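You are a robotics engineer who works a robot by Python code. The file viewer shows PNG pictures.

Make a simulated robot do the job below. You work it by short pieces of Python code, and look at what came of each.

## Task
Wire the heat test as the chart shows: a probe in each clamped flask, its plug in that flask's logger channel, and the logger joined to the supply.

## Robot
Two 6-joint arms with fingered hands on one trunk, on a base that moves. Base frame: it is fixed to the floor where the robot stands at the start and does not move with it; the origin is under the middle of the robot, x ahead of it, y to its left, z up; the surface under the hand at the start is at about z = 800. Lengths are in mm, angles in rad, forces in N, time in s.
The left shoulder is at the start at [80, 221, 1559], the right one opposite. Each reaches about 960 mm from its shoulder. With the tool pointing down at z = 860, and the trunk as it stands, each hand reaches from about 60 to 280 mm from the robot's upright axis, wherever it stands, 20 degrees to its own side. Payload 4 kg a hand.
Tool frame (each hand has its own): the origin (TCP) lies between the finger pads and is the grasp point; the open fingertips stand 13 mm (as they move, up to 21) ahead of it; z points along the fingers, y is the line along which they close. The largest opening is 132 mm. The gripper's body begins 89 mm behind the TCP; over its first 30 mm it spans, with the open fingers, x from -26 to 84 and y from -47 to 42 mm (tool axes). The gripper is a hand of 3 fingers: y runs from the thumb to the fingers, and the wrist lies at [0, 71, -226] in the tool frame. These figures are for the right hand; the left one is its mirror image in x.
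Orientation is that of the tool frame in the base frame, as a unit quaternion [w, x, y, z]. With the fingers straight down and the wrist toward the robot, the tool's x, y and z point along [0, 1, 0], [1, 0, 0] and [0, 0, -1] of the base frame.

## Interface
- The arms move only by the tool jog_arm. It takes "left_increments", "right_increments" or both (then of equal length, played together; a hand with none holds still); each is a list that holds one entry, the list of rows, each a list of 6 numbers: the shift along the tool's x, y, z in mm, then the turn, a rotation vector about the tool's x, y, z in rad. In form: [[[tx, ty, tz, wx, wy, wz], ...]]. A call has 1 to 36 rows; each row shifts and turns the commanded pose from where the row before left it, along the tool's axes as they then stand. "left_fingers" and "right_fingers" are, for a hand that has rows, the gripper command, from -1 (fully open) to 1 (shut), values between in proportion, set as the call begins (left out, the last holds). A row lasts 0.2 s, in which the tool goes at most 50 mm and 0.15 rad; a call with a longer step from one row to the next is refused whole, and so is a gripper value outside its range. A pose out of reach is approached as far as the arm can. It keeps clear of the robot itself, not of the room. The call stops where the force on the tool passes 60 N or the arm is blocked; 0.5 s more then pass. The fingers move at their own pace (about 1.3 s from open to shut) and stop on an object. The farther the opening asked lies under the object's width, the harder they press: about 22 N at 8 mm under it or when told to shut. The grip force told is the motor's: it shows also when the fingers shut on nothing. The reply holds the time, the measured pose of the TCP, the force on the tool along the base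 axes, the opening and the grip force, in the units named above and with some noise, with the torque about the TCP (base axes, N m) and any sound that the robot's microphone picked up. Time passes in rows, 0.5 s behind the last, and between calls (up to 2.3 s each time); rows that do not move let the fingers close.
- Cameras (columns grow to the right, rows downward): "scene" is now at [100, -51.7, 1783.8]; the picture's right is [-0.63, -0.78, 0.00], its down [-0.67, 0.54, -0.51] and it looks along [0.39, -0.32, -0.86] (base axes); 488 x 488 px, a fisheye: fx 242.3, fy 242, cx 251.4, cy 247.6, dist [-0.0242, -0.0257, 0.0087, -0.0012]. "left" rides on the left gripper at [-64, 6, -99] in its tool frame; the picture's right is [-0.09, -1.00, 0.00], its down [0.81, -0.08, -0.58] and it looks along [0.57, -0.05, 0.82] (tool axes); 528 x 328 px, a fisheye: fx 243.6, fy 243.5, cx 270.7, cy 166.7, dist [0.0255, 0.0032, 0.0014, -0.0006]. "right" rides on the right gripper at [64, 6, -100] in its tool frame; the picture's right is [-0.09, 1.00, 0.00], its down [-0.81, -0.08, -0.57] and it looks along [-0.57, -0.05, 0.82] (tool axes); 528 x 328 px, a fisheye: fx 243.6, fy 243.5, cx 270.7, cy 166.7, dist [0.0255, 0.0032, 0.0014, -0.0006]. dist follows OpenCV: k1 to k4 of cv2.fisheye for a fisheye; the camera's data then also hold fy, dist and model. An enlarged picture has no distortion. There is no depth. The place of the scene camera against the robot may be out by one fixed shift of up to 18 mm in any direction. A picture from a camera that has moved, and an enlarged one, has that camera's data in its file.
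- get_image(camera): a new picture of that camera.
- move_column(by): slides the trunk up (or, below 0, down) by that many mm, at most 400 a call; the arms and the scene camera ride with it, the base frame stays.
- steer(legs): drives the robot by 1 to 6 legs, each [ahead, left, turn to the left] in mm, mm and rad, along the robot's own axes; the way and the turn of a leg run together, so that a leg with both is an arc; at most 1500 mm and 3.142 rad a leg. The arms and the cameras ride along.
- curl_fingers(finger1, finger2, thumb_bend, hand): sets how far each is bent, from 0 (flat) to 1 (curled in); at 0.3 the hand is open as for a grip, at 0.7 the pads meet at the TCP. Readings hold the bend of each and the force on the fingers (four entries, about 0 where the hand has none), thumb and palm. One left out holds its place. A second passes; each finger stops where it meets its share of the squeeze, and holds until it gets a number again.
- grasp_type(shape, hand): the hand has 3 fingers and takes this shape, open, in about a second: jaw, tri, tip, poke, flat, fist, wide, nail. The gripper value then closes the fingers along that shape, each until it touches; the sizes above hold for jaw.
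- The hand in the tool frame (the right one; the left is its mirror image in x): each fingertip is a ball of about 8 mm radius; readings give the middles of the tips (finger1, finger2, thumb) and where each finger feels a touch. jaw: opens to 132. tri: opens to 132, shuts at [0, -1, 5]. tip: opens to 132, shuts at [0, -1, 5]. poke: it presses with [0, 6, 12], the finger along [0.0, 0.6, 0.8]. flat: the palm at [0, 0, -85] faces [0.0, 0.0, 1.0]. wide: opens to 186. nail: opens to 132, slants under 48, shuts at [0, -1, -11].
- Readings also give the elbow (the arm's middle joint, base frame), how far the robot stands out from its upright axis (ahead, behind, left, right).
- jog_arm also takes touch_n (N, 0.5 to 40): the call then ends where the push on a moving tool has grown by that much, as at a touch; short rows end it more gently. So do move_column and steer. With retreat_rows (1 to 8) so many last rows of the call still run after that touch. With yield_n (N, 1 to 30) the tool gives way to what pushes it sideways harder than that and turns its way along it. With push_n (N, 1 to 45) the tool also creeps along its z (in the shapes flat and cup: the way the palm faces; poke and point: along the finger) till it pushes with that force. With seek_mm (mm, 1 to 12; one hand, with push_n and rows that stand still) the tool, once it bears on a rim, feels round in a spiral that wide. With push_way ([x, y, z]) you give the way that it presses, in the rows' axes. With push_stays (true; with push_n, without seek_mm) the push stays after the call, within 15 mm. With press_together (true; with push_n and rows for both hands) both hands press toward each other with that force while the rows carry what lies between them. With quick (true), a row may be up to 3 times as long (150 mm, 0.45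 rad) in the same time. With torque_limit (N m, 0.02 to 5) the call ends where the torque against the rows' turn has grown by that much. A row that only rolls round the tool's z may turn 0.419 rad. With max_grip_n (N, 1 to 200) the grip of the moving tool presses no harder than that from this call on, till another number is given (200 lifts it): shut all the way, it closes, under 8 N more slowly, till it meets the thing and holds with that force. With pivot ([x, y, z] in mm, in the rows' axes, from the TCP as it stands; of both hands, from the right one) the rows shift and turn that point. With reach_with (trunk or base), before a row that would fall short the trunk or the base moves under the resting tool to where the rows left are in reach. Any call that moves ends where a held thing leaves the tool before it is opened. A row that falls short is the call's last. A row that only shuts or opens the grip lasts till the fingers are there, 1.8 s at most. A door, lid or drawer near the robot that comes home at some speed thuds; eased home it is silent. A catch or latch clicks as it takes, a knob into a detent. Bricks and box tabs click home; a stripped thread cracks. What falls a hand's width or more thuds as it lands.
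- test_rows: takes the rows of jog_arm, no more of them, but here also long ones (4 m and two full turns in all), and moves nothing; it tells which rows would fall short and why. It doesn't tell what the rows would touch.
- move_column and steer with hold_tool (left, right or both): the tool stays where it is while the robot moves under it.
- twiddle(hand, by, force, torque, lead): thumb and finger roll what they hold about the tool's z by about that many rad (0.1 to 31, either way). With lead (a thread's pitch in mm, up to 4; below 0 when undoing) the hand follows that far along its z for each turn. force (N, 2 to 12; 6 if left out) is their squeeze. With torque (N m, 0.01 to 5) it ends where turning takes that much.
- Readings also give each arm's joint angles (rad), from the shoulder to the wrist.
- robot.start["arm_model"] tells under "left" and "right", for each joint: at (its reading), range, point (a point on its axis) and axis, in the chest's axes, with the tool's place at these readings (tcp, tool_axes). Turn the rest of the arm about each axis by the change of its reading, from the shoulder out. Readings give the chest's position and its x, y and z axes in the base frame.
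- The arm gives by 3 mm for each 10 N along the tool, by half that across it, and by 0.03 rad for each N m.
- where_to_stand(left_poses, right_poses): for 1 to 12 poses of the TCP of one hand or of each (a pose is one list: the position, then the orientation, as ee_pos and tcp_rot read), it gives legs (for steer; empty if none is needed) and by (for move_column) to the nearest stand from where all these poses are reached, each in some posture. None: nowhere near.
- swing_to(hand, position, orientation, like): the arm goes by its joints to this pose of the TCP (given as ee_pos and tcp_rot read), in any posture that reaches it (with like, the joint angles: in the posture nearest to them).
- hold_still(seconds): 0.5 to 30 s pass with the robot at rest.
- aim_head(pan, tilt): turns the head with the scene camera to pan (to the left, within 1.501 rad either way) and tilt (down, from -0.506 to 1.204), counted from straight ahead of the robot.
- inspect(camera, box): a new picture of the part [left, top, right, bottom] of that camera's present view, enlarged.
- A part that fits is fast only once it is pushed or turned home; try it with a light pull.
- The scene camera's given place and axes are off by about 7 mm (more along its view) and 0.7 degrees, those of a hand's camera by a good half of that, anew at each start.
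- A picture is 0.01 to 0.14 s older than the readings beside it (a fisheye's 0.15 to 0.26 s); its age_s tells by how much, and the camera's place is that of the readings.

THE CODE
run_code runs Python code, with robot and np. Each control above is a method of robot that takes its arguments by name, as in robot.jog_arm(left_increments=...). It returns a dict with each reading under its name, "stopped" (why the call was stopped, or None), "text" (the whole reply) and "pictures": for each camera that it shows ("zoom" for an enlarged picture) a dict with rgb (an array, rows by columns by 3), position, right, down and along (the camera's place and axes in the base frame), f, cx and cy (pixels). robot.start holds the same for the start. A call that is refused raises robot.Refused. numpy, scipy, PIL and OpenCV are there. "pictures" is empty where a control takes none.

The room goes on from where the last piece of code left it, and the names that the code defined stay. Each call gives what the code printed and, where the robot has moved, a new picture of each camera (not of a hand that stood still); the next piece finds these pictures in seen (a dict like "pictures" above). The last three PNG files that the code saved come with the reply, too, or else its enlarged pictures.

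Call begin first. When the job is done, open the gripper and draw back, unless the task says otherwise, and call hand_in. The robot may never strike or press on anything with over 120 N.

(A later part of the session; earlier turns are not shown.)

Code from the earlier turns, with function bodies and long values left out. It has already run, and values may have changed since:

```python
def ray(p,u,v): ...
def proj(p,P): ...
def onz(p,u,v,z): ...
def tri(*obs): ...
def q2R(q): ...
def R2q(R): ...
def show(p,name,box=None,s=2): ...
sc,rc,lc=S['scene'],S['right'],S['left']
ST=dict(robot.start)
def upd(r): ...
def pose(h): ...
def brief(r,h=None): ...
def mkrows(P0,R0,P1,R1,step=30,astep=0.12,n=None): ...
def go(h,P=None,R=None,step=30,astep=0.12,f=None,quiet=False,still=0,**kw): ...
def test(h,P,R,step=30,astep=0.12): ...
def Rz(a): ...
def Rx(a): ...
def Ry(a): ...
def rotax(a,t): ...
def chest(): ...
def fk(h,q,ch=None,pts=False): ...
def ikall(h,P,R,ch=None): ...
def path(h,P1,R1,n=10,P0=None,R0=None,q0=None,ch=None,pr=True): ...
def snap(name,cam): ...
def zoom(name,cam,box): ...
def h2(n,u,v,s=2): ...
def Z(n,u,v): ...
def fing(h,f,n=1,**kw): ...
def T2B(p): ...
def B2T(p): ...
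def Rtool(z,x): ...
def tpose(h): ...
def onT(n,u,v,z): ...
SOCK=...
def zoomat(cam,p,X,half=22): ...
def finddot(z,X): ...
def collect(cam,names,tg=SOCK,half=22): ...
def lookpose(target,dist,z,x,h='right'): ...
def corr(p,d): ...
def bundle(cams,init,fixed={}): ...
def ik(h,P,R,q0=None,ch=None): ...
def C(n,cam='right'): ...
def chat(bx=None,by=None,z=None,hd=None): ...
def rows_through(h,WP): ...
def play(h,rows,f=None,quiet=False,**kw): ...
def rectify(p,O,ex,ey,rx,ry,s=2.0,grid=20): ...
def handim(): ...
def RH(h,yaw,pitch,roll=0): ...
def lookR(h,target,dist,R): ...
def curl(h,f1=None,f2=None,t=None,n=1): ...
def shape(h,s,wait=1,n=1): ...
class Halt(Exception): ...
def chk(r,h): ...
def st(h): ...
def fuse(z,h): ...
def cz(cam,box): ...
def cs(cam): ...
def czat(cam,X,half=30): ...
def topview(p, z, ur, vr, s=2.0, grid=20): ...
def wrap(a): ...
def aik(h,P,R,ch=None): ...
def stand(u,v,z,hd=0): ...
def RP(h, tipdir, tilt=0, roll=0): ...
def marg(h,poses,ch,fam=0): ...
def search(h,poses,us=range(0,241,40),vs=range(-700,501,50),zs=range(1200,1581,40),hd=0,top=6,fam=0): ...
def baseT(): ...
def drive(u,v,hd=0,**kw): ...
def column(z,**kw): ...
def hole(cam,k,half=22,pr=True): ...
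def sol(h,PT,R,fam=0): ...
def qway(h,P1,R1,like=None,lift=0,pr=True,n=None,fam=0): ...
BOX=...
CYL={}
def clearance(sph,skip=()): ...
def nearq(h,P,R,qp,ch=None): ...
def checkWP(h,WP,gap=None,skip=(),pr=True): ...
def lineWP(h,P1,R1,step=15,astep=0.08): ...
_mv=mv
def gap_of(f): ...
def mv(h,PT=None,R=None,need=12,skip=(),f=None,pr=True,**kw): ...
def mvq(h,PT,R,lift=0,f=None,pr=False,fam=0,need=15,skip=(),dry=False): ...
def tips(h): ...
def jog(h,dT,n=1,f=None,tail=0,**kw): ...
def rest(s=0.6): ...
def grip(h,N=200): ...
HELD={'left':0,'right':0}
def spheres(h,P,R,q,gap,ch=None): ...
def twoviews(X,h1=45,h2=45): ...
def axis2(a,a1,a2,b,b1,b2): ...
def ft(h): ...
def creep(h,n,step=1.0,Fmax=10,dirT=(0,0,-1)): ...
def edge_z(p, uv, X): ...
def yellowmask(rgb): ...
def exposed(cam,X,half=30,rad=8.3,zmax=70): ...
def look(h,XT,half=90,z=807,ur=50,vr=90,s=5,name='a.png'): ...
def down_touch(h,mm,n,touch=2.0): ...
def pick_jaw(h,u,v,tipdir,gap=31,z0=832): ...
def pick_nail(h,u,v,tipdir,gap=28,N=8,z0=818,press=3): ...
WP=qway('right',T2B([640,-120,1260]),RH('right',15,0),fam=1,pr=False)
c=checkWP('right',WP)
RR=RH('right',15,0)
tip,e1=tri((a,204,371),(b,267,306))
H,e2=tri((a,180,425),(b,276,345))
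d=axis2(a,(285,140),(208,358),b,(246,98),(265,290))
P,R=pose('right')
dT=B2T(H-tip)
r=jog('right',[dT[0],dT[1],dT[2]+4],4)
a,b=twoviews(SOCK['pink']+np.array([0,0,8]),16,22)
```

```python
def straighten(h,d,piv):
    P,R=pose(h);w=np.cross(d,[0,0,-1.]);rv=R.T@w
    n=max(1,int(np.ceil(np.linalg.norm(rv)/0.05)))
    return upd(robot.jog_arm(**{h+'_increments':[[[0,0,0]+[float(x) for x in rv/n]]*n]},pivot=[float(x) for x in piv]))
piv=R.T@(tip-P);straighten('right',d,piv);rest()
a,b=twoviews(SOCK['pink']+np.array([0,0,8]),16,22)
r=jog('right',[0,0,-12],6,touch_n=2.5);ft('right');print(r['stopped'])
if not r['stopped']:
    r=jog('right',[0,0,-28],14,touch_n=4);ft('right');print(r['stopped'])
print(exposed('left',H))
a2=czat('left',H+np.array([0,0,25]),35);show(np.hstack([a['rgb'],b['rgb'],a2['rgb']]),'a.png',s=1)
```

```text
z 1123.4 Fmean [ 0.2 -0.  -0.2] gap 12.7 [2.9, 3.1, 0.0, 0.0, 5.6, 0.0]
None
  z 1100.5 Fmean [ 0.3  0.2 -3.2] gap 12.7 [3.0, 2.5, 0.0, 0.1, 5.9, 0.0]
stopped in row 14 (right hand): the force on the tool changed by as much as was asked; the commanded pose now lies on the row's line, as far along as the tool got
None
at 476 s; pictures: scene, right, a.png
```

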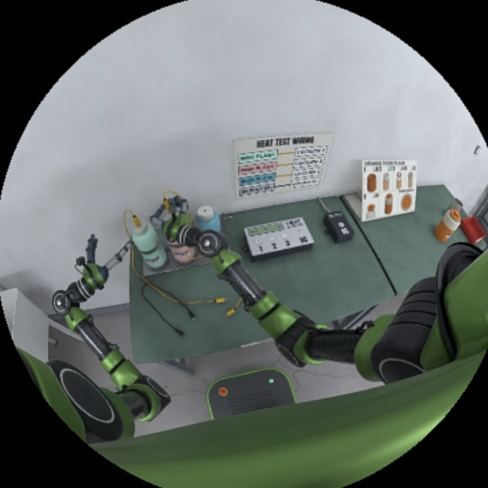

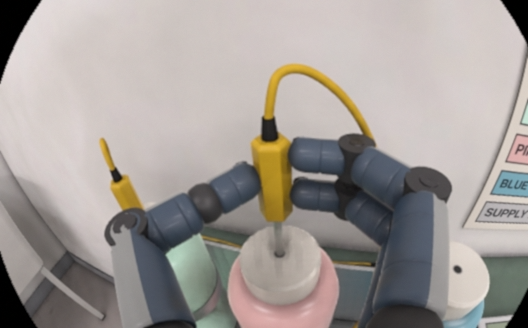

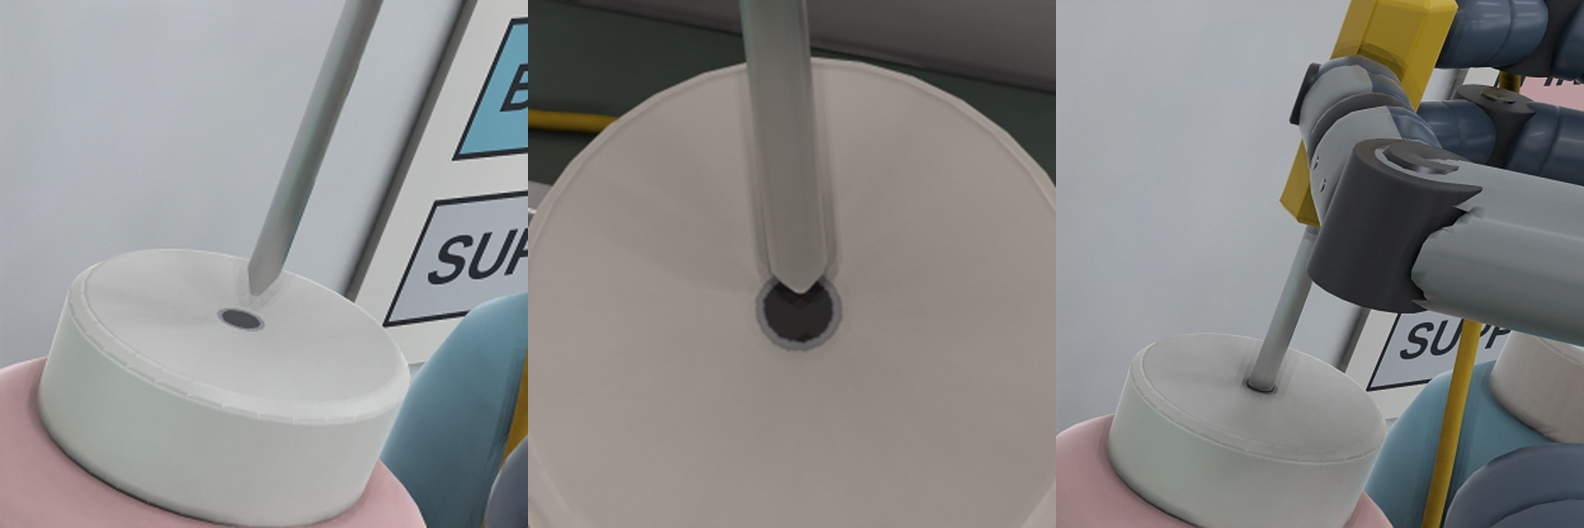

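```python
def sounds(r):return [l for l in r['text'].split('\n') if 'heard' in l.lower()]
def regrip(h,H,zg,depth=4.0,back=45):
    fing(h,0.45,n=2);P,R=pose(h);jog(h,B2T(-R[:,2]*back),3);HELD[h]=0
    upd(robot.grasp_type(shape='jaw',hand=h));fing(h,0.42,n=2);rest(0.5)
    P,R=pose(h);tgt=np.array([H[0],H[1],zg])-R[:,2]*depth+R[:,1]*0.5
    _mv(h,B2T(tgt),step=12);rest(0.5);r=grip(h,200);print(r.get(h+'_touch'));return r
def pushhome(h,zmin,step=2.0,Fmax=16,nmax=45):
    for i in range(nmax):
        z=ST[h+'_ee_pos'][2];r=jog(h,[0,0,-(step if z>zmin+6 else 0.8)],1,tail=2);F=B2T(r.get(h+'_mean force',r[h+'_ft_force']));s=sounds(r)
        print(round(r[h+'_ee_pos'][2],1),F.round(0),r[h+'_finger_gap'],s or '',end=' | ')
        if s or F[2]>Fmax or r['stopped'] or r[h+'_ee_pos'][2]<zmin-2.5:break
    print();return r
Hp=H.copy();regrip('right',Hp,1100)
r=pushhome('right',1036+25.8)
a,b=twoviews(Hp+np.array([0,0,20]),30,60)
```

```text
right T [ 777.1   -6.  1099.7] F [0.7 0.1 0.2] gap 37.2 grip 0.2 J [-0.492, 0.223, 0.0, 1.662, -2.101, 0.55, -2.559] ch 1384.0 t 483.2
gap 13.0 grip 22.2 [[11.7, 13.7, 4.9], [-12.1, 13.9, 3.5], [-0.4, -14.0, 3.0]] [10.1, 8.9, 0.0, 0.0, 19.2, 0.0] F [0.41, 0.25, -0.01]
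[[12.4, 9.3, 3.8], [-11.0, 9.1, 2.5], [-0.2, -7.7, 5.0]]
1098.8 [0. 0. 3.] 13.0  | 1098.5 [0. 1. 3.] 13.0  | 1094.6 [1. 1. 3.] 13.0  | 1094.4 [0. 0. 5.] 13.0  | 1092.9 [1. 1. 7.] 13.4  | 1092.5 [0. 1. 9.] 13.5  | 1091.6 [ 0. -0. 11.] 13.4  | 1088.4 [0. 1. 8.] 13.4  | 1086.1 [0. 1. 8.] 13.4  | 1084.5 [0. 0. 8.] 13.4  | 1082.7 [0. 0. 8.] 13.4  | 1079.6 [1. 1. 8.] 13.4  | 1077.0 [1. 0. 8.] 13.4  | 1075.6 [0. 0. 8.] 13.4  | 1074.2 [0. 0. 8.] 13.4  | 1072.4 [2. 1. 9.] 13.3  | 1069.7 [1. 0. 8.] 13.4  | 1067.9 [1. 1. 8.] 13.4  | 1066.0 [1. 1. 8.] 13.4  | 1065.7 [1. 1. 8.] 13.1  | 1063.5 [1. 1. 8.] 12.8  | 1063.3 [ 1. -0.  8.] 12.7  | 1061.7 [0. 0. 7.] 13.0  | 1061.5 [0. 1. 8.] 13.0 ['heard: snap'] |
at 503 s; pictures: scene, right, a.png
```

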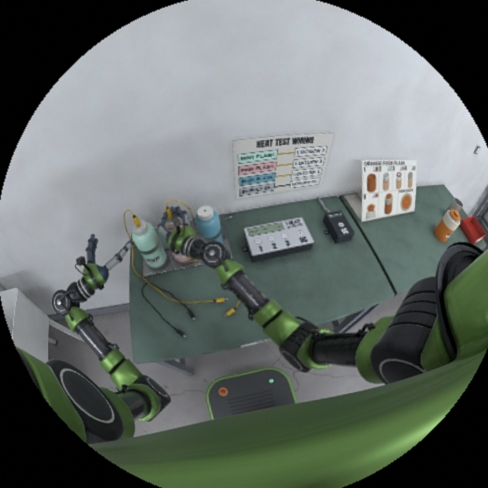

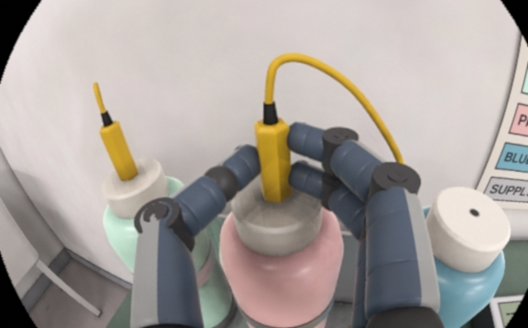

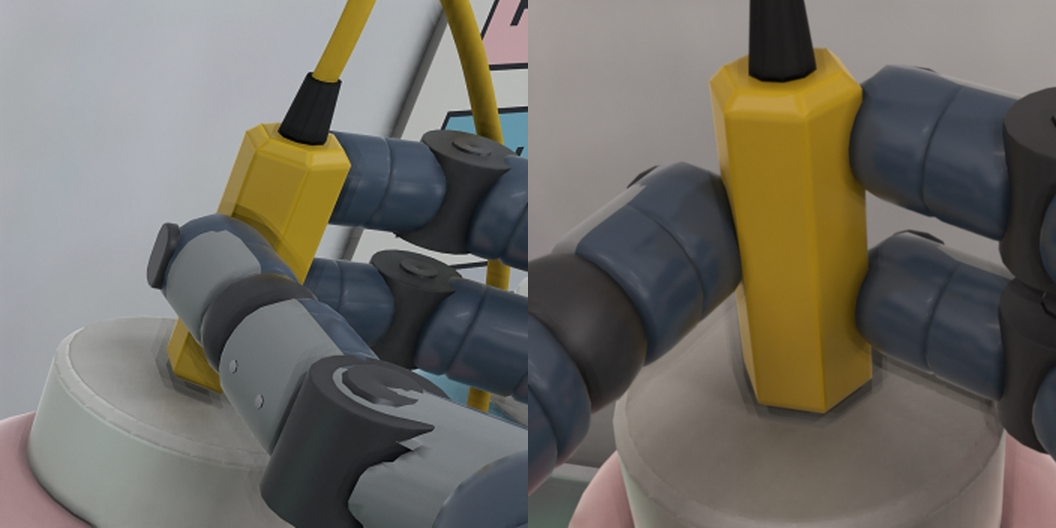

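```python
def finish(h,Fpush=12,Fpull=3.0,back=60,f=0.4):
    for i in range(6):
        r=jog(h,[0,0,-0.7],1,tail=2);F=r[h+'_mean force'][2];print(round(r[h+'_ee_pos'][2],1),F,sounds(r) or '',end=' | ')
        if F>Fpush:break
    print('\npull')
    for i in range(24):
        r=jog(h,[0,0,0.9],1,tail=2);F=r[h+'_mean force'][2];print(round(r[h+'_ee_pos'][2],1),F,sounds(r) or '',end=' | ')
        if F<-Fpull:break
    print()
    for i in range(10):
        r=jog(h,[0,0,-1.2],1,tail=2);F=r[h+'_mean force'][2];print(round(r[h+'_ee_pos'][2],1),F,sounds(r) or '',end=' | ')
        if F>3:break
    r=fing(h,f,n=2);print(sounds(r));jog(h,[0,0,3],1);P,R=pose(h);r=jog(h,B2T(-R[:,2]*back),4);rest()
finish('right')
CYL['probeP']=(783,-4.5,12,1140)
a,b=twoviews(Hp+np.array([0,0,20]),30,50)
```

```text
1061.5 7.79  | 1060.3 9.01  | 1060.1 8.26  | 1059.4 9.27  | 1059.3 9.88  | 1059.2 11.75  | 
pull
1059.3 10.92  | 1059.4 9.02  | 1059.4 8.44  | 1059.5 6.84  | 1059.6 5.29  | 1059.7 3.67  | 1059.7 3.26  | 1059.8 1.42  | 1060.8 0.32  | 1061.5 -0.96  | 1063.8 -2.32  | 1065.5 -2.63  | 1065.6 -2.02  | 1067.3 -2.29  | 1067.6 -2.06  | 1067.9 -2.29  | 1068.1 -2.06  | 1069.2 -2.25  | 1069.6 -2.59  | 1071.3 -2.77  | 1071.5 -2.27  | 1073.0 -2.78  | 1075.2 -3.49  | 
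1075.1 -1.55  | 1074.9 0.01  | 1074.7 0.02  | 1073.7 3.1  | []
at 532 s; pictures: scene, right, a.png
```

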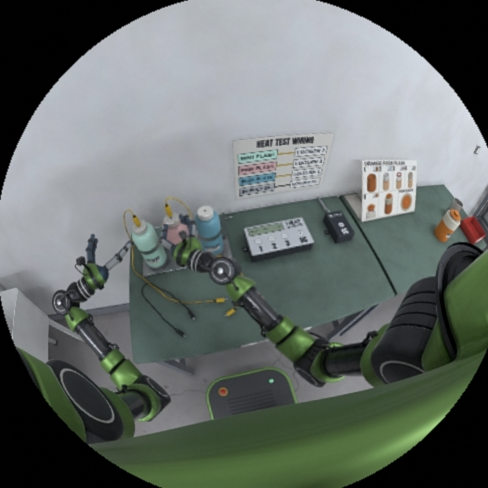

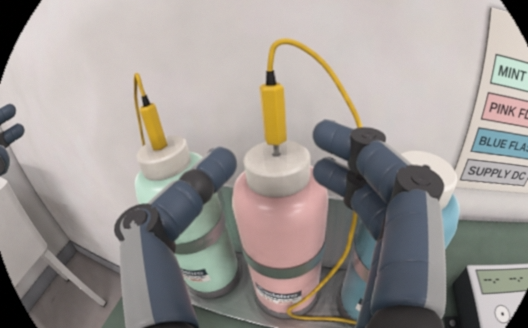

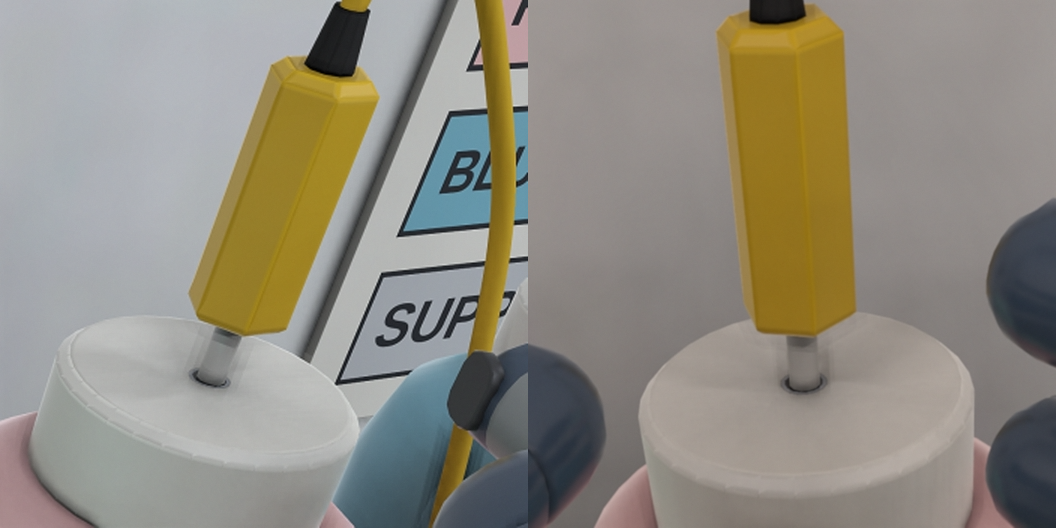

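```python
P,R=pose('right');tgt=np.array([Hp[0],Hp[1],1036+13.5+25.5])-R[:,2]*4+R[:,1]*0.5
_mv('right',B2T(tgt),step=12);rest(0.5);r=grip('right',200);print(r.get('right_touch'))
r=pushhome('right',1036+25.5)
def press(h,Fpush,n=14,step=0.8):
    for i in range(n):
        r=jog(h,[0,0,-step],1,tail=2);F=r[h+'_mean force'][2];print(round(r[h+'_ee_pos'][2],1),F,r[h+'_finger_gap'],sounds(r) or '',end=' | ')
        if F>Fpush:break
    print();return r
r=press('right',20);print(r['right_finger forces'])
a,b=twoviews(Hp+np.array([0,0,20]),30,60)
```

```text
right T [ 778.4   -5.9 1075.6] F [-0.2 -0.4  0.1] gap 39.5 grip 0.1 J [-0.494, 0.216, 0.0, 1.599, -2.0, 0.517, -2.676] ch 1385.1 t 533.9
gap 12.0 grip 21.4 [[12.3, 14.1, 5.8], [-11.8, 12.5, 4.7], [0.2, -13.9, 2.2]] [10.0, 9.7, 0.1, 0.1, 19.3, 0.1] F [1.15, -0.33, -0.08]
[[11.5, 7.6, 4.4], [-11.1, 8.1, 4.1], [-0.3, -7.8, 4.0]]
1075.2 [1. 0. 3.] 12.0  | 1074.9 [ 1. -0.  7.] 12.0  | 1074.5 [ 1. -0.  9.] 12.0  | 1072.7 [1. 1. 9.] 12.1  | 1069.5 [2. 0. 9.] 12.0  | 1067.1 [ 2. -0.  9.] 12.3  | 1066.9 [ 2. -0.  9.] 12.4  | 1066.0 [2. 1. 9.] 12.4  | 1065.7 [ 2.  1. 10.] 12.4  | 1064.8 [2. 0. 9.] 12.4  | 1064.8 [ 2. -0.  9.] 12.4  | 1063.7 [1. 0. 8.] 12.5  | 1063.3 [0. 0. 8.] 12.5  | 1062.7 [0. 1. 9.] 12.5  | 1062.7 [ 1. -0.  9.] 12.5  | 1062.6 [ 1. -0. 12.] 12.5  | 1062.5 [ 2.  1. 13.] 12.5  | 1062.4 [ 2. -0. 14.] 12.2  | 1062.4 [ 2. -1. 14.] 12.2  | 1062.3 [ 2.  1. 16.] 12.2  | 
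1062.2 17.38 12.2  | 1061.6 19.15 12.3  | 1061.5 21.48 12.4  | 
[11.2, 10.7, 0.0, 0.0, 20.7, 0.1]
at 553 s; pictures: scene, right, a.png
```

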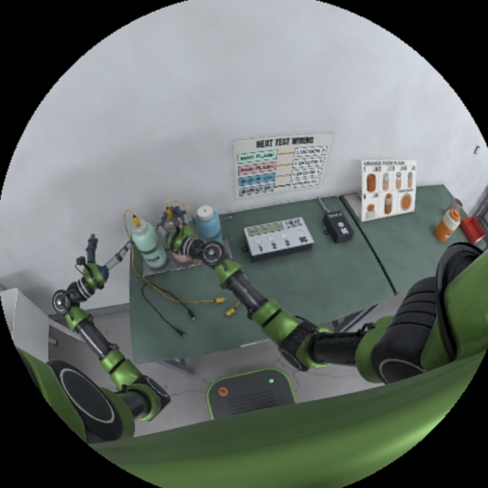

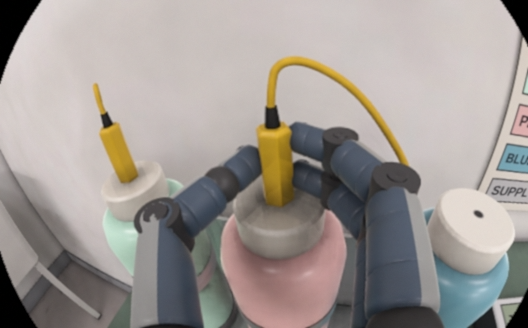

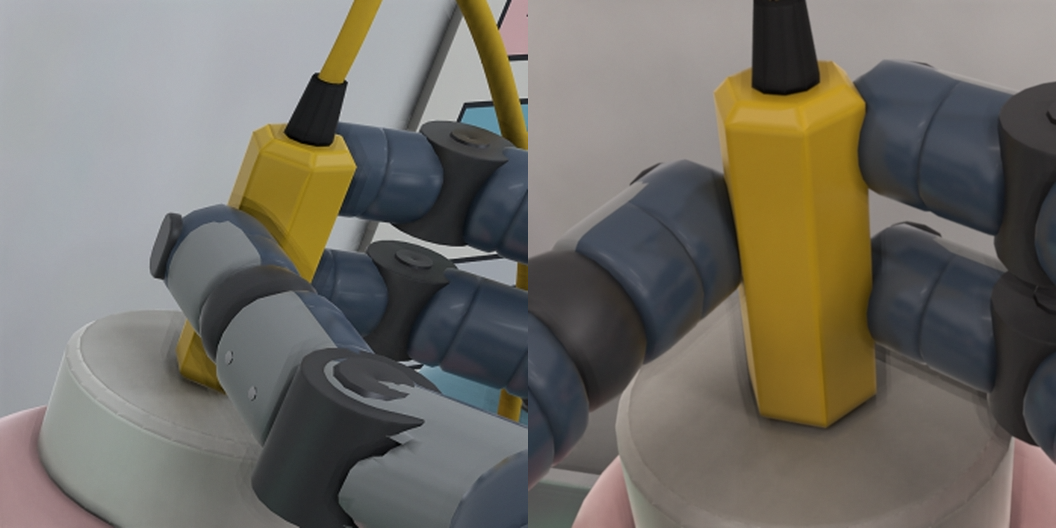

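```python
for i in range(16):
    r=jog('right',[0,0,3.6],2,tail=2);print(round(r['right_ee_pos'][2],1),B2T(r['right_mean force']).round(1),sounds(r) or '',end=' | ')
    if r['right_ee_pos'][2]>1106:break
print()
r=pushhome('right',1036+25.5,step=2.5)
r=press('right',16)
```

```text
1061.8 [ 1.5  0.5 17.1]  | 1062.1 [-0.7 -0.5 10.2]  | 1062.4 [ 1.1 -0.8  3.7]  | 1062.9 [ 2.4 -0.9  0.2]  | 1065.9 [ 0.3 -1.1 -3. ]  | 1069.7 [ 0.4 -0.2 -2.9]  | 1072.6 [ 0.7  0.4 -2.3]  | 1077.0 [ 1.5 -0.1 -3.4]  | 1081.6 [-0.2  0.1 -9. ]  | 1085.4 [ 0.4 -0.5 -8.6]  | 1088.6 [-0.2 -0.5 -8.7]  | 1091.6 [ 0.9 -0.6 -9.3]  | 1093.1 [ 2.1 -0.  -9.6]  | 1100.4 [ 1.1 -0.  -4. ]  | 1101.7 [ 1.3 -0.7 -4.3]  | 1108.6 [ 1.6 -0.4 -0.6] ['heard: pop'] | 
1105.8 [ 2. -0.  1.] 12.8  | 1105.3 [ 2. -0.  4.] 12.7  | 1104.6 [ 2. -0.  5.] 12.7  | 1100.9 [2. 0. 6.] 12.8  | 1098.0 [2. 0. 4.] 12.8  | 1096.3 [ 2. -1.  7.] 12.8  | 1095.8 [3. 0. 8.] 12.8  | 1095.5 [ 3.  0. 10.] 12.8  | 1090.6 [ 3.  0. 11.] 12.8  | 1088.6 [ 3. -0. 10.] 12.8  | 1087.5 [ 4. -0. 11.] 12.7  | 1084.0 [ 3. -0. 10.] 12.7  | 1081.7 [ 4. -0. 10.] 12.7  | 1079.4 [ 3.  1. 10.] 12.7  | 1077.3 [ 4.  0. 10.] 12.7  | 1075.1 [ 5.  0. 11.] 12.7  | 1072.0 [ 4.  0. 11.] 12.7  | 1069.6 [ 3.  1. 10.] 12.7  | 1066.8 [ 4.  1. 10.] 12.7  | 1064.8 [ 3.  1. 10.] 12.7  | 1064.2 [ 4. -0. 10.] 12.7  | 1064.1 [ 4. -0. 10.] 12.7  | 1064.1 [ 4. -0. 10.] 12.7  | 1062.1 [ 4. -0. 10.] 12.7 ['heard: snap'] | 
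1061.6 10.56 12.7  | 1061.5 11.9 12.7  | 1061.5 12.35 12.7  | 1061.3 13.8 12.7  | 1061.2 15.53 12.7  | 1061.2 15.71 12.7  | 1061.1 17.78 12.7  |
at 590 s; pictures: scene
```

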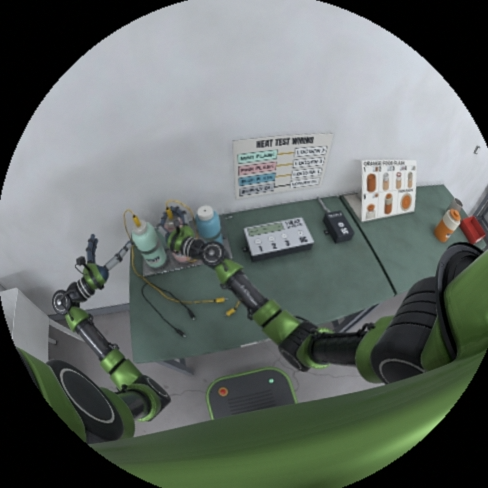

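```python
def release(h,back=60,f=0.4,Fto=5):
    for i in range(12):
        if ST[h+'_mean force'][2]<Fto:break
        r=jog(h,[0,0,1.2],1,tail=2)
    r=fing(h,f,n=2);print(sounds(r));jog(h,[0,0,3],1);P,R=pose(h);r=jog(h,B2T(-R[:,2]*back),4);print(sounds(r));rest();HELD[h]=0
release('right')
a=czat('left',Hp+np.array([0,0,20]),28);b=czat('left',SOCK['mint']+np.array([0,0,20]),40);c=czat('right',Hp+np.array([0,0,20]),50)
show(np.hstack([b['rgb'],a['rgb'],c['rgb']]),'a.png',s=1)
```

```text
[]
[]
at 600 s; pictures: scene, right, a.png
```

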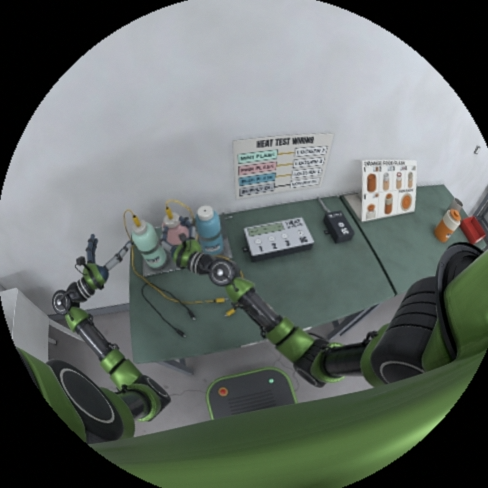

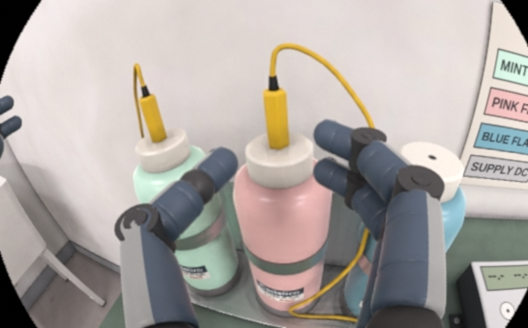

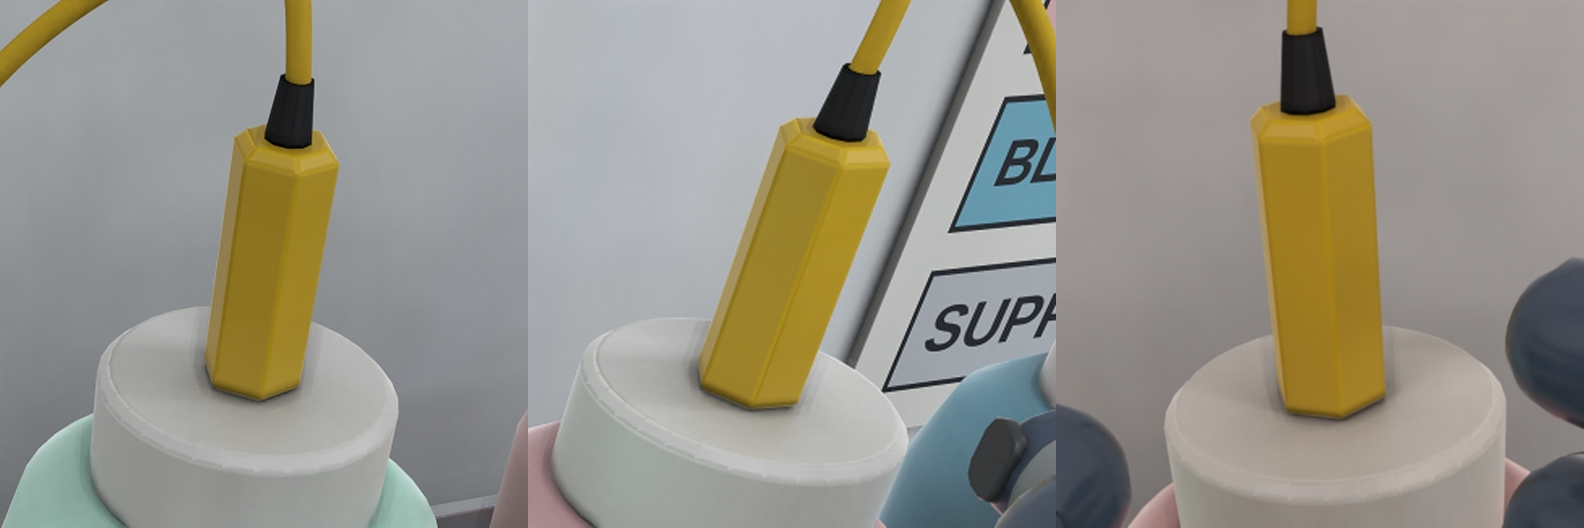

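```python
mv('right',[640,-60,1100],need=5);mv('right',[620,-200,1200],RH('right',10,5))
mv('left',[600,200,1200],RH('left',-10,5),f=0.2)
show(topview(C('r4'),807,(680,980),(-340,-60),s=3,grid=20),'a.png',s=1)
show(topview(C('r4a'),807.5,(820,980),(-270,-100),s=5,grid=10),'b.png',s=1)
R=RP('right',90)
print(search('right',[([885,-225,812],R),([885,-225,950],R),([885,-500,950],R)],us=range(120,261,40),vs=range(-700,0,50),zs=range(1260,1581,40)))
```

```text
clear (44.9, 'tip', 'pinkcap', 0) jointmargin 0.38 jump 0.05
right T [ 640.4  -62.2 1098.7] F [ 0.1 -0.6  0.2] gap 39.6 grip 0.1 J [-0.548, -0.164, 0.0, 2.098, -2.238, 0.534, -2.421] ch 1384.4 t 601.6
clear (113.7, 'tip', 'bluecap', 0) jointmargin 0.05 jump 0.05
right T [ 619.4 -196.9 1200. ] F [ 0.9 -0.4  0. ] gap 39.6 grip 0.1 J [-0.185, -0.194, 0.0, 2.531, -2.314, 1.033, -2.079] ch 1384.4 t 604.0
clear (124.8, 'tip', 'probeM', 0) jointmargin 0.23 jump 0.06
left T [ 598.   201.1 1199.7] F [ 0.6 -0.6  0.8] gap 58.3 grip 1.6 J [0.791, -0.012, 0.0, 2.354, -1.553, 1.682, -2.314] ch 1385.1 t 605.3
[(0.16, 240, -150, 1500), (0.14, 240, -150, 1460), (0.13, 200, -150, 1460), (0.12, 240, -150, 1420), (0.12, 240, -450, 1300), (0.11, 200, -150, 1420)]
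at 605 s; pictures: scene, right, left, a.png, b.png
```

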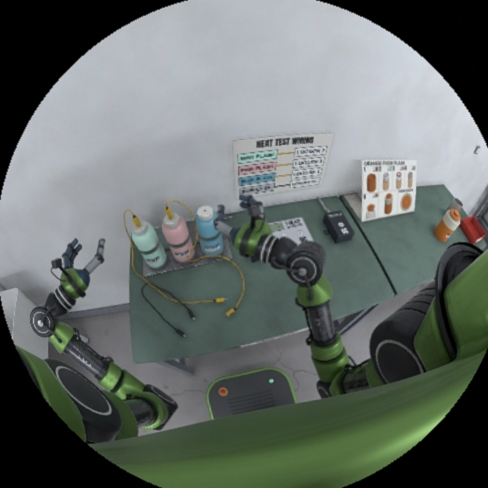

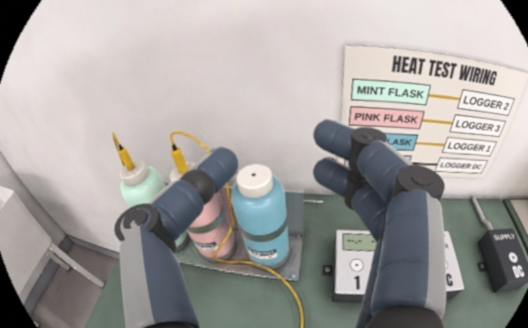

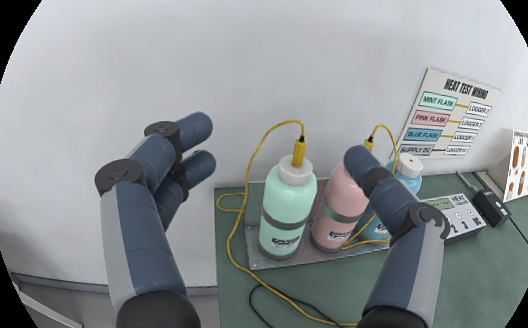

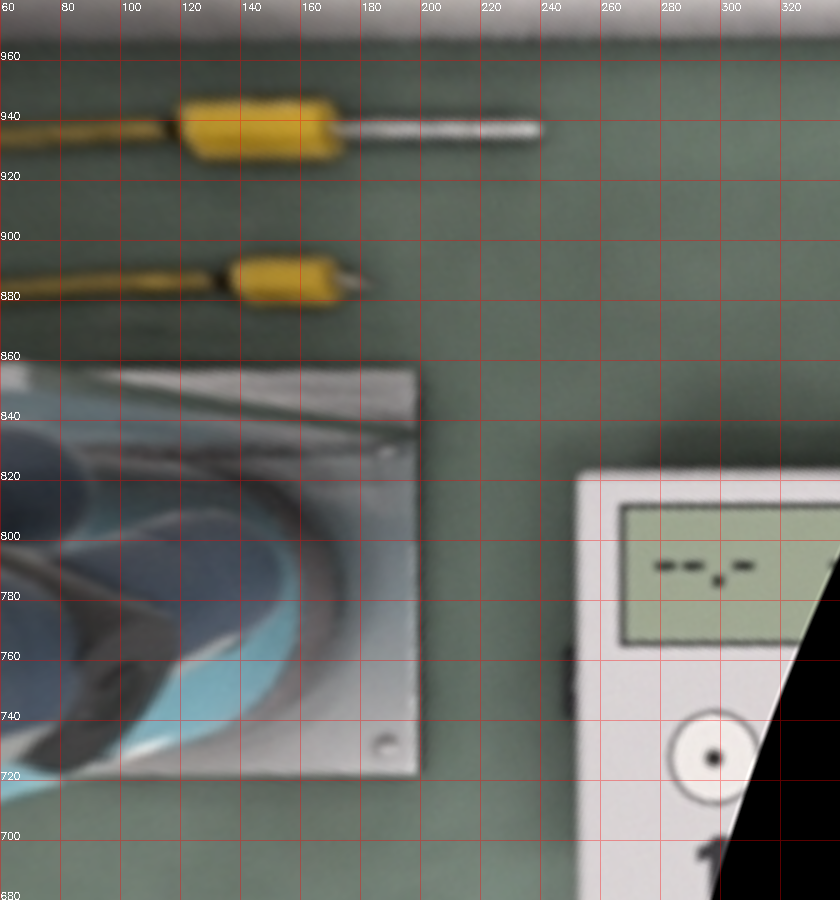

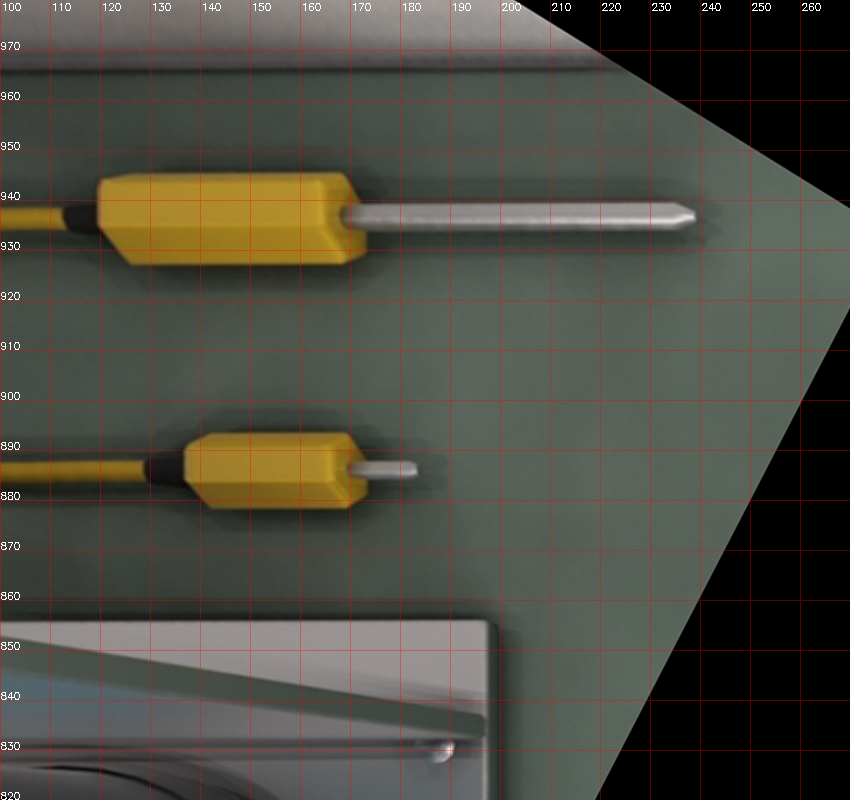

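```python
BOX['wall']=([968,-3000,0],[1100,3000,3000]);BOX['back']=([832,-197,800],[838,190,948]);BOX['plate']=([721,-198,800],[857,191,806]);BOX['logger']=([683,-528,800],[824,-267,855]);BOX['chart']=([963,-690,875],[969,-265,1140])
RS=RP('right',90,tilt=8)
poses=[([876,-226,814],RS),([876,-226,930],RS),([902,-210,814],RS),([900,-330,830],RS)]
res=search('right',poses,us=range(160,261,20),vs=range(-600,0,50),zs=range(1260,1541,40),top=8);print(res)
for m,u,v,z in res[:5]:
    ch=stand(u,v,z)
    for (P,R),gap in zip((poses[0],poses[2]),(132,22)):
        q=aik('right',T2B(P),R,ch)[0][0];cl=[(round(c),a,b) for c,a,b in clearance(spheres('right',T2B(P),R,q,gap,ch),skip=[('tip','table')])[:6]];print(u,v,z,q,cl)
```

```text
[(0.47, 260, -450, 1260), (0.43, 260, -400, 1340), (0.4, 260, -400, 1300), (0.4, 240, -400, 1300), (0.38, 260, -400, 1260), (0.37, 240, -400, 1260), (0.37, 220, -400, 1260), (0.36, 260, -350, 1380)]
260 -450 1260 [-0.723  0.736  0.     1.028 -0.382 -1.163 -2.327] [(7, 'tkn', 'wall'), (8, 'tip', 'plate'), (10, 'tip', 'wall'), (10, 'tmid', 'wall'), (11, 'fmid', 'table'), (12, 'fkn', 'logger')]
260 -450 1260 [-0.715  0.86   0.     0.797 -0.397 -1.062 -2.29 ] [(4, 'tkn', 'wall'), (7, 'fkn', 'back'), (11, 'fmid', 'table'), (12, 'fmid', 'plate'), (14, 'fpr', 'back'), (15, 'fmid', 'table')]
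260 -400 1340 [-0.66   0.615  0.     1.009 -0.37  -1.01  -2.335] [(7, 'tkn', 'wall'), (8, 'tip', 'plate'), (10, 'tip', 'wall'), (10, 'tmid', 'wall'), (11, 'fmid', 'table'), (12, 'fkn', 'logger')]
260 -400 1340 [-0.655  0.742  0.     0.783 -0.392 -0.917 -2.296] [(4, 'tkn', 'wall'), (7, 'fkn', 'back'), (11, 'fmid', 'table'), (12, 'fmid', 'plate'), (14, 'fpr', 'back'), (15, 'fmid', 'table')]
260 -400 1300 [-0.66   0.615  0.     1.124 -0.347 -1.119 -2.381] [(7, 'tkn', 'wall'), (8, 'tip', 'plate'), (10, 'tip', 'wall'), (10, 'tmid', 'wall'), (11, 'fmid', 'table'), (12, 'fkn', 'logger')]
260 -400 1300 [-0.655  0.726  0.     0.929 -0.36  -1.038 -2.354] [(4, 'tkn', 'wall'), (7, 'fkn', 'back'), (11, 'fmid', 'table'), (12, 'fmid', 'plate'), (14, 'fpr', 'back'), (15, 'fmid', 'table')]
240 -400 1300 [-0.64   0.671  0.     1.027 -0.342 -1.073 -2.387] [(7, 'tkn', 'wall'), (8, 'tip', 'plate'), (10, 'tip', 'wall'), (10, 'tmid', 'wall'), (11, 'fmid', 'table'), (12, 'fkn', 'logger')]
240 -400 1300 [-0.636  0.796  0.     0.801 -0.36  -0.976 -2.35 ] [(4, 'tkn', 'wall'), (7, 'fkn', 'back'), (11, 'fmid', 'table'), (12, 'fmid', 'plate'), (14, 'fpr', 'back'), (15, 'fmid', 'table')]
260 -400 1260 [-0.66   0.63   0.     1.216 -0.332 -1.219 -2.42 ] [(7, 'tkn', 'wall'), (8, 'tip', 'plate'), (10, 'tip', 'wall'), (10, 'tmid', 'wall'), (11, 'fmid', 'table'), (12, 'fkn', 'logger')]
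260 -400 1260 [-0.654  0.731  0.     1.037 -0.34  -1.143 -2.397] [(4, 'tkn', 'wall'), (7, 'fkn', 'back'), (11, 'fmid', 'table'), (12, 'fmid', 'plate'), (14, 'fpr', 'back'), (15, 'fmid', 'table')]
at 605 s; pictures: none, as the robot has not moved
```

```python
for n,(u,v,z) in dict(box1=(75,150,300),box2=(95,222,250),box3=(70,260,100),red=(8,103,100)).items():print(n,B2T(onz(rc,u,v,z)),B2T(onz(rc,u,v,0)))
r=upd(robot.aim_head(pan=-0.9,tilt=1.15));p=cs('scene')
show(topview(p,0,(-500,900),(-1300,500),s=0.5,grid=100),'a.png',s=1)
```

```text
box1 [-200.612 -550.279  300.   ] [-534.839 -752.395    0.   ]
box2 [ -347.521 -1094.199   250.   ] [ -654.883 -1423.972     0.   ]
box3 [-1237.537 -2016.503   100.   ] [-1435.498 -2225.432     0.   ]
red [-932.343 -373.91   100.   ] [-1097.857  -408.206     0.   ]
at 607 s; pictures: scene, left, a.png
```

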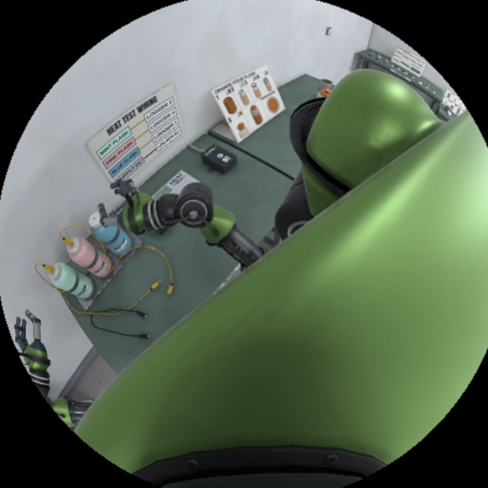

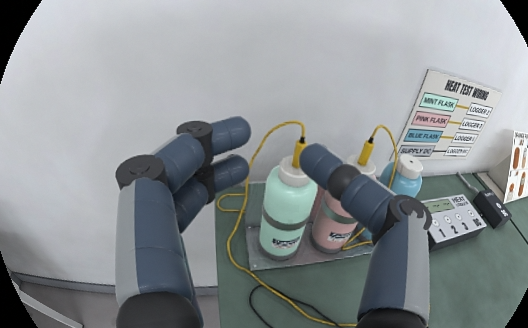

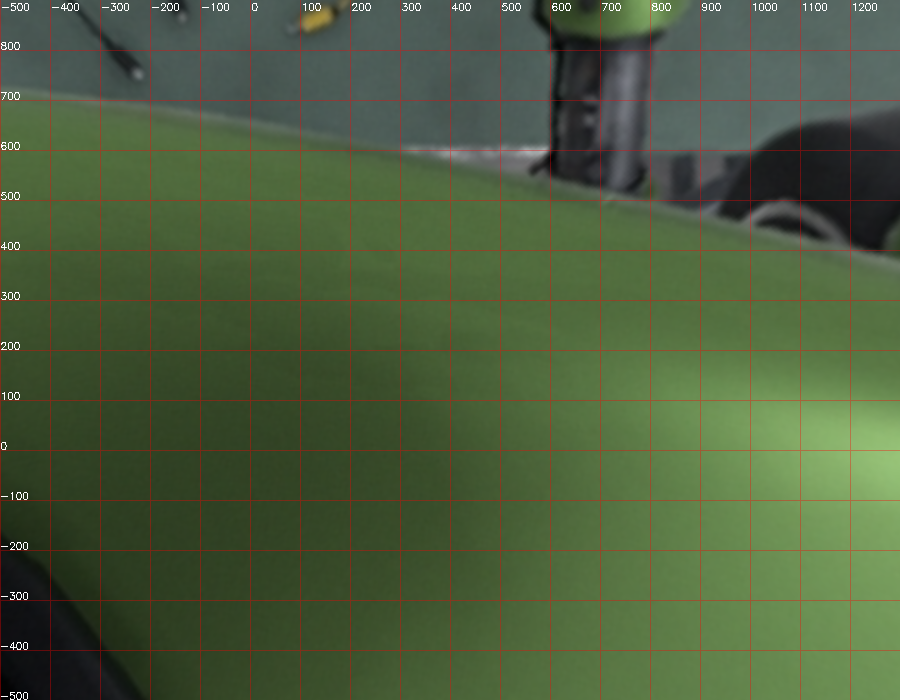

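```python
r=upd(robot.aim_head(pan=-0.15,tilt=0.9));p=cs('scene')
a=topview(sc,30,(0,1000),(-1100,400),s=0.6,grid=100);b=topview(p,250,(0,1000),(-1100,400),s=0.6,grid=100)
show(np.vstack([a,b]),'a.png',s=1)
```

```text
at 609 s; pictures: scene, left, a.png
```

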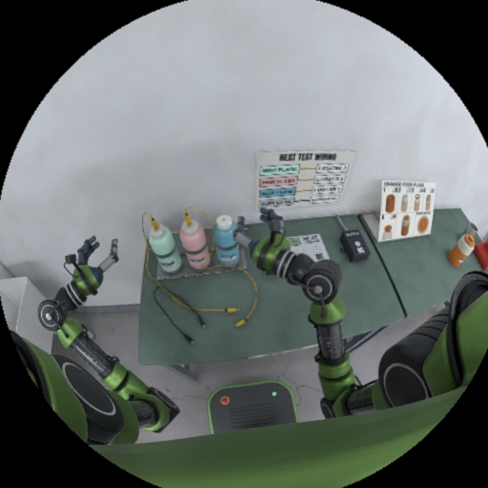

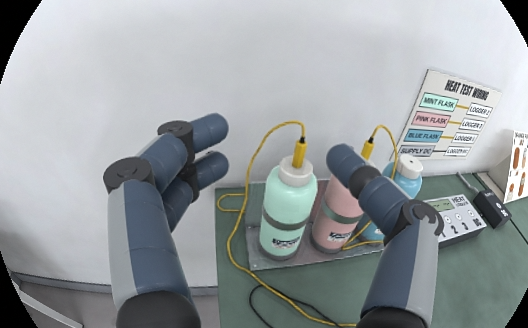

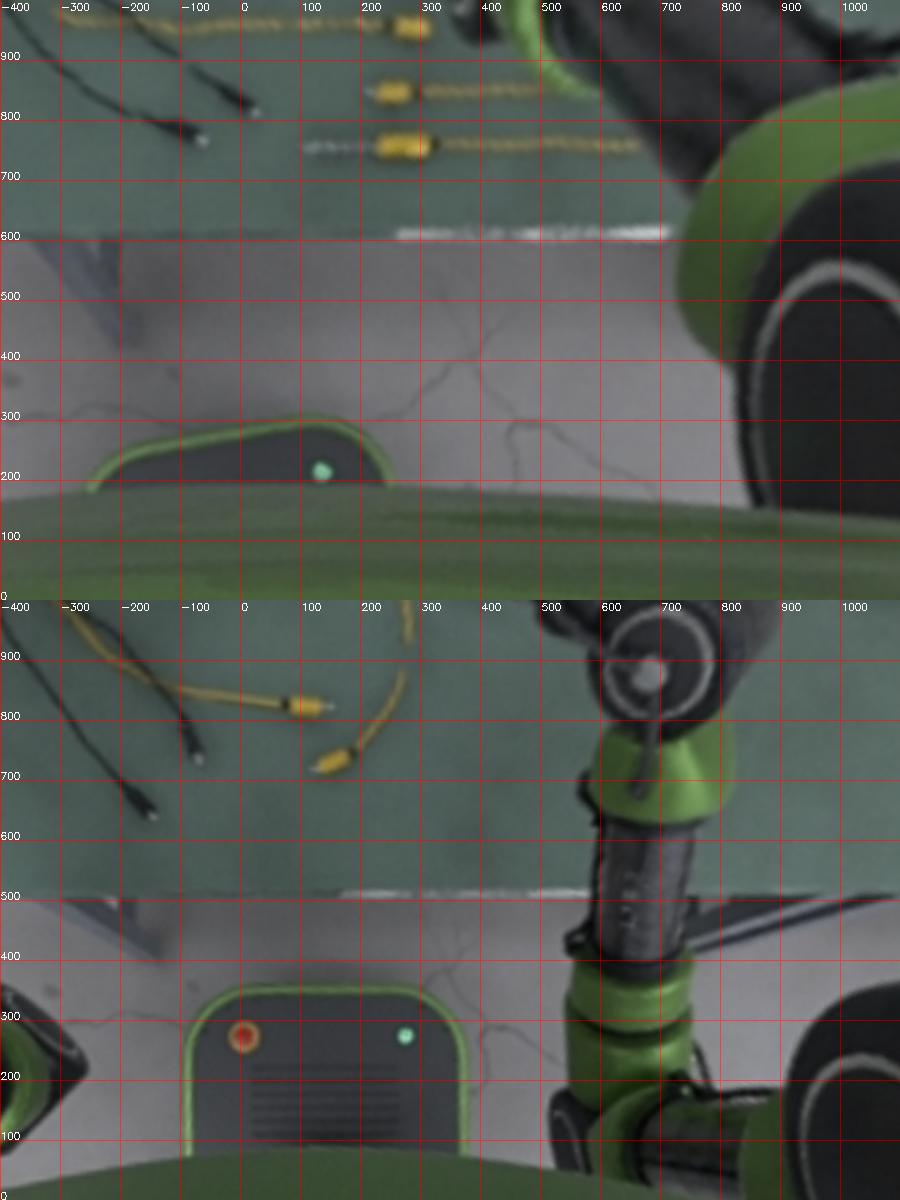

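```python
mv('left',[500,370,1300],RH('left',35,5),f=0.5)
drive(120,-400);drive(232,-400);column(1310);st('left');st('right')
hole('right','ch3');hole('right','dc')
mvq('right',[850,-330,960],RS,dry=True,pr=True)
```

```text
clear (192.4, 'tip', 'probeM', 0) jointmargin -0.11 jump 0.04
Traceback (most recent call last):
  File "code99", line 2, in <module>
    mv('left',[500,370,1300],RH('left',35,5),f=0.5)
    ~~^^^^^^^^^^^^^^^^^^^^^^^^^^^^^^^^^^^^^^^^^^^^^
  File "code57", line 53, in mv
    return _mv(h,B2T(P),R,f=f,pr=pr,**kw)
  File "code43", line 12, in mv
    if 'every row is in reach' not in t: raise Halt(t)
                                         ^^^^^^^^^^^^^
Halt: left hand would fall short: row 5, 6, 7, 8 (row 5: joint 3 at its end (1 is at the shoulder); short by 17.0 mm and 0.07 rad; the last pose is in reach with the trunk moved by 100.0 mm; with reach_with the robot looks for a place from which the rows are in reach)
left fingertips at the last pose, as now bent (base frame): [[550.0, 310.0, 1313.0], [548.0, 309.0, 1290.0], [577.0, 247.0, 1301.0]]
at 609 s; pictures: scene
```

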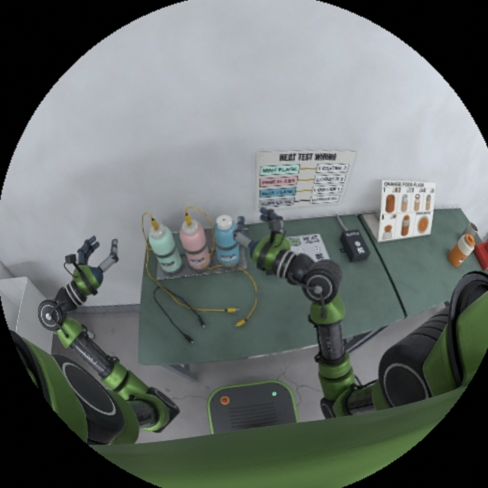

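```python
mv('left',[510,490,1290],RH('left',35,5),f=0.5)
drive(120,-400);drive(232,-400);column(1310);st('left');st('right')
hole('right','ch3');hole('right','dc')
mvq('right',[850,-330,960],RS,dry=True,pr=True)
```

```text
clear (190.4, 'tip', 'probeM', 0) jointmargin 0.17 jump 0.03
left T [ 512.2  490.5 1292.5] F [-0.1 -0.4 -0.4] gap 34.5 grip 0.1 J [1.237, 0.284, 0.0, 2.328, -1.81, 1.51, -2.035] ch 1384.9 t 611.5
base [ 122.3 -395.7    0.4] None
base [ 232.5 -399.6    0.5] None
chest [162.9, -435.8, 1309.5] None
left T [ 650.4  221.2 1217.3] F [0.5 1.  0.1] gap 34.5 grip 0.2 J [1.237, 0.284, 0.0, 2.328, -1.81, 1.51, -2.037] ch 1309.5 t 617.5
right T [ 761.  -466.1 1124.6] F [-0.1 -0.1  0.3] gap 39.6 grip 0.2 J [-0.185, -0.192, 0.0, 2.527, -2.313, 1.033, -2.08] ch 1309.5 t 617.5
right ch3 [ 741.5 -414.6  854.1] diff [-0.8  1.1  0. ]
right dc [ 742.7 -484.9  853.8] diff [0.1 1.1 0. ]
q1 [-0.498  0.568  0.     1.624 -0.218 -1.515 -2.649] margin 0.35
   3 tcp [ 789. -450. 1181.] wrist [ 584. -560. 1138.] z [0.98 0.19 0.1 ] cam [-0.04 -0.29  0.96]
   6 tcp [ 820. -458. 1220.] wrist [ 615. -542. 1135.] z [0.97 0.12 0.2 ] cam [-0.1  -0.57  0.81]
   9 tcp [ 857. -478. 1232.] wrist [ 645. -521. 1135.] z [ 0.98 -0.    0.18] cam [-0.11 -0.79  0.6 ]
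   12 tcp [ 897. -495. 1212.] wrist [ 673. -498. 1137.] z [ 0.99 -0.1   0.04] cam [-0.11 -0.92  0.37]
   15 tcp [ 933. -497. 1166.] wrist [ 699. -474. 1142.] z [ 0.97 -0.15 -0.2 ] cam [-0.11 -0.98  0.16]
   18 tcp [ 953. -476. 1102.] wrist [ 723. -447. 1149.] z [ 0.87 -0.11 -0.48] cam [-0.12 -0.99  0.01]
   21 tcp [ 947. -434. 1037.] wrist [ 745. -420. 1158.] z [ 0.67 -0.02 -0.74] cam [-0.12 -0.99 -0.09]
   24 tcp [ 911. -381.  986.] wrist [ 763. -391. 1170.] z [ 0.37  0.08 -0.93] cam [-0.09 -0.99 -0.12]
   27 tcp [ 850. -330.  960.] wrist [ 779. -361. 1183.] z [ 0.    0.14 -0.99] cam [ 0.   -0.99 -0.14]
clear (-10.0, 'tmid', 'chart', 18) jointmargin -0.09 jump 0.12
at 618 s; pictures: scene, right, left, 1077_zoom.png, 1079_zoom.png
```

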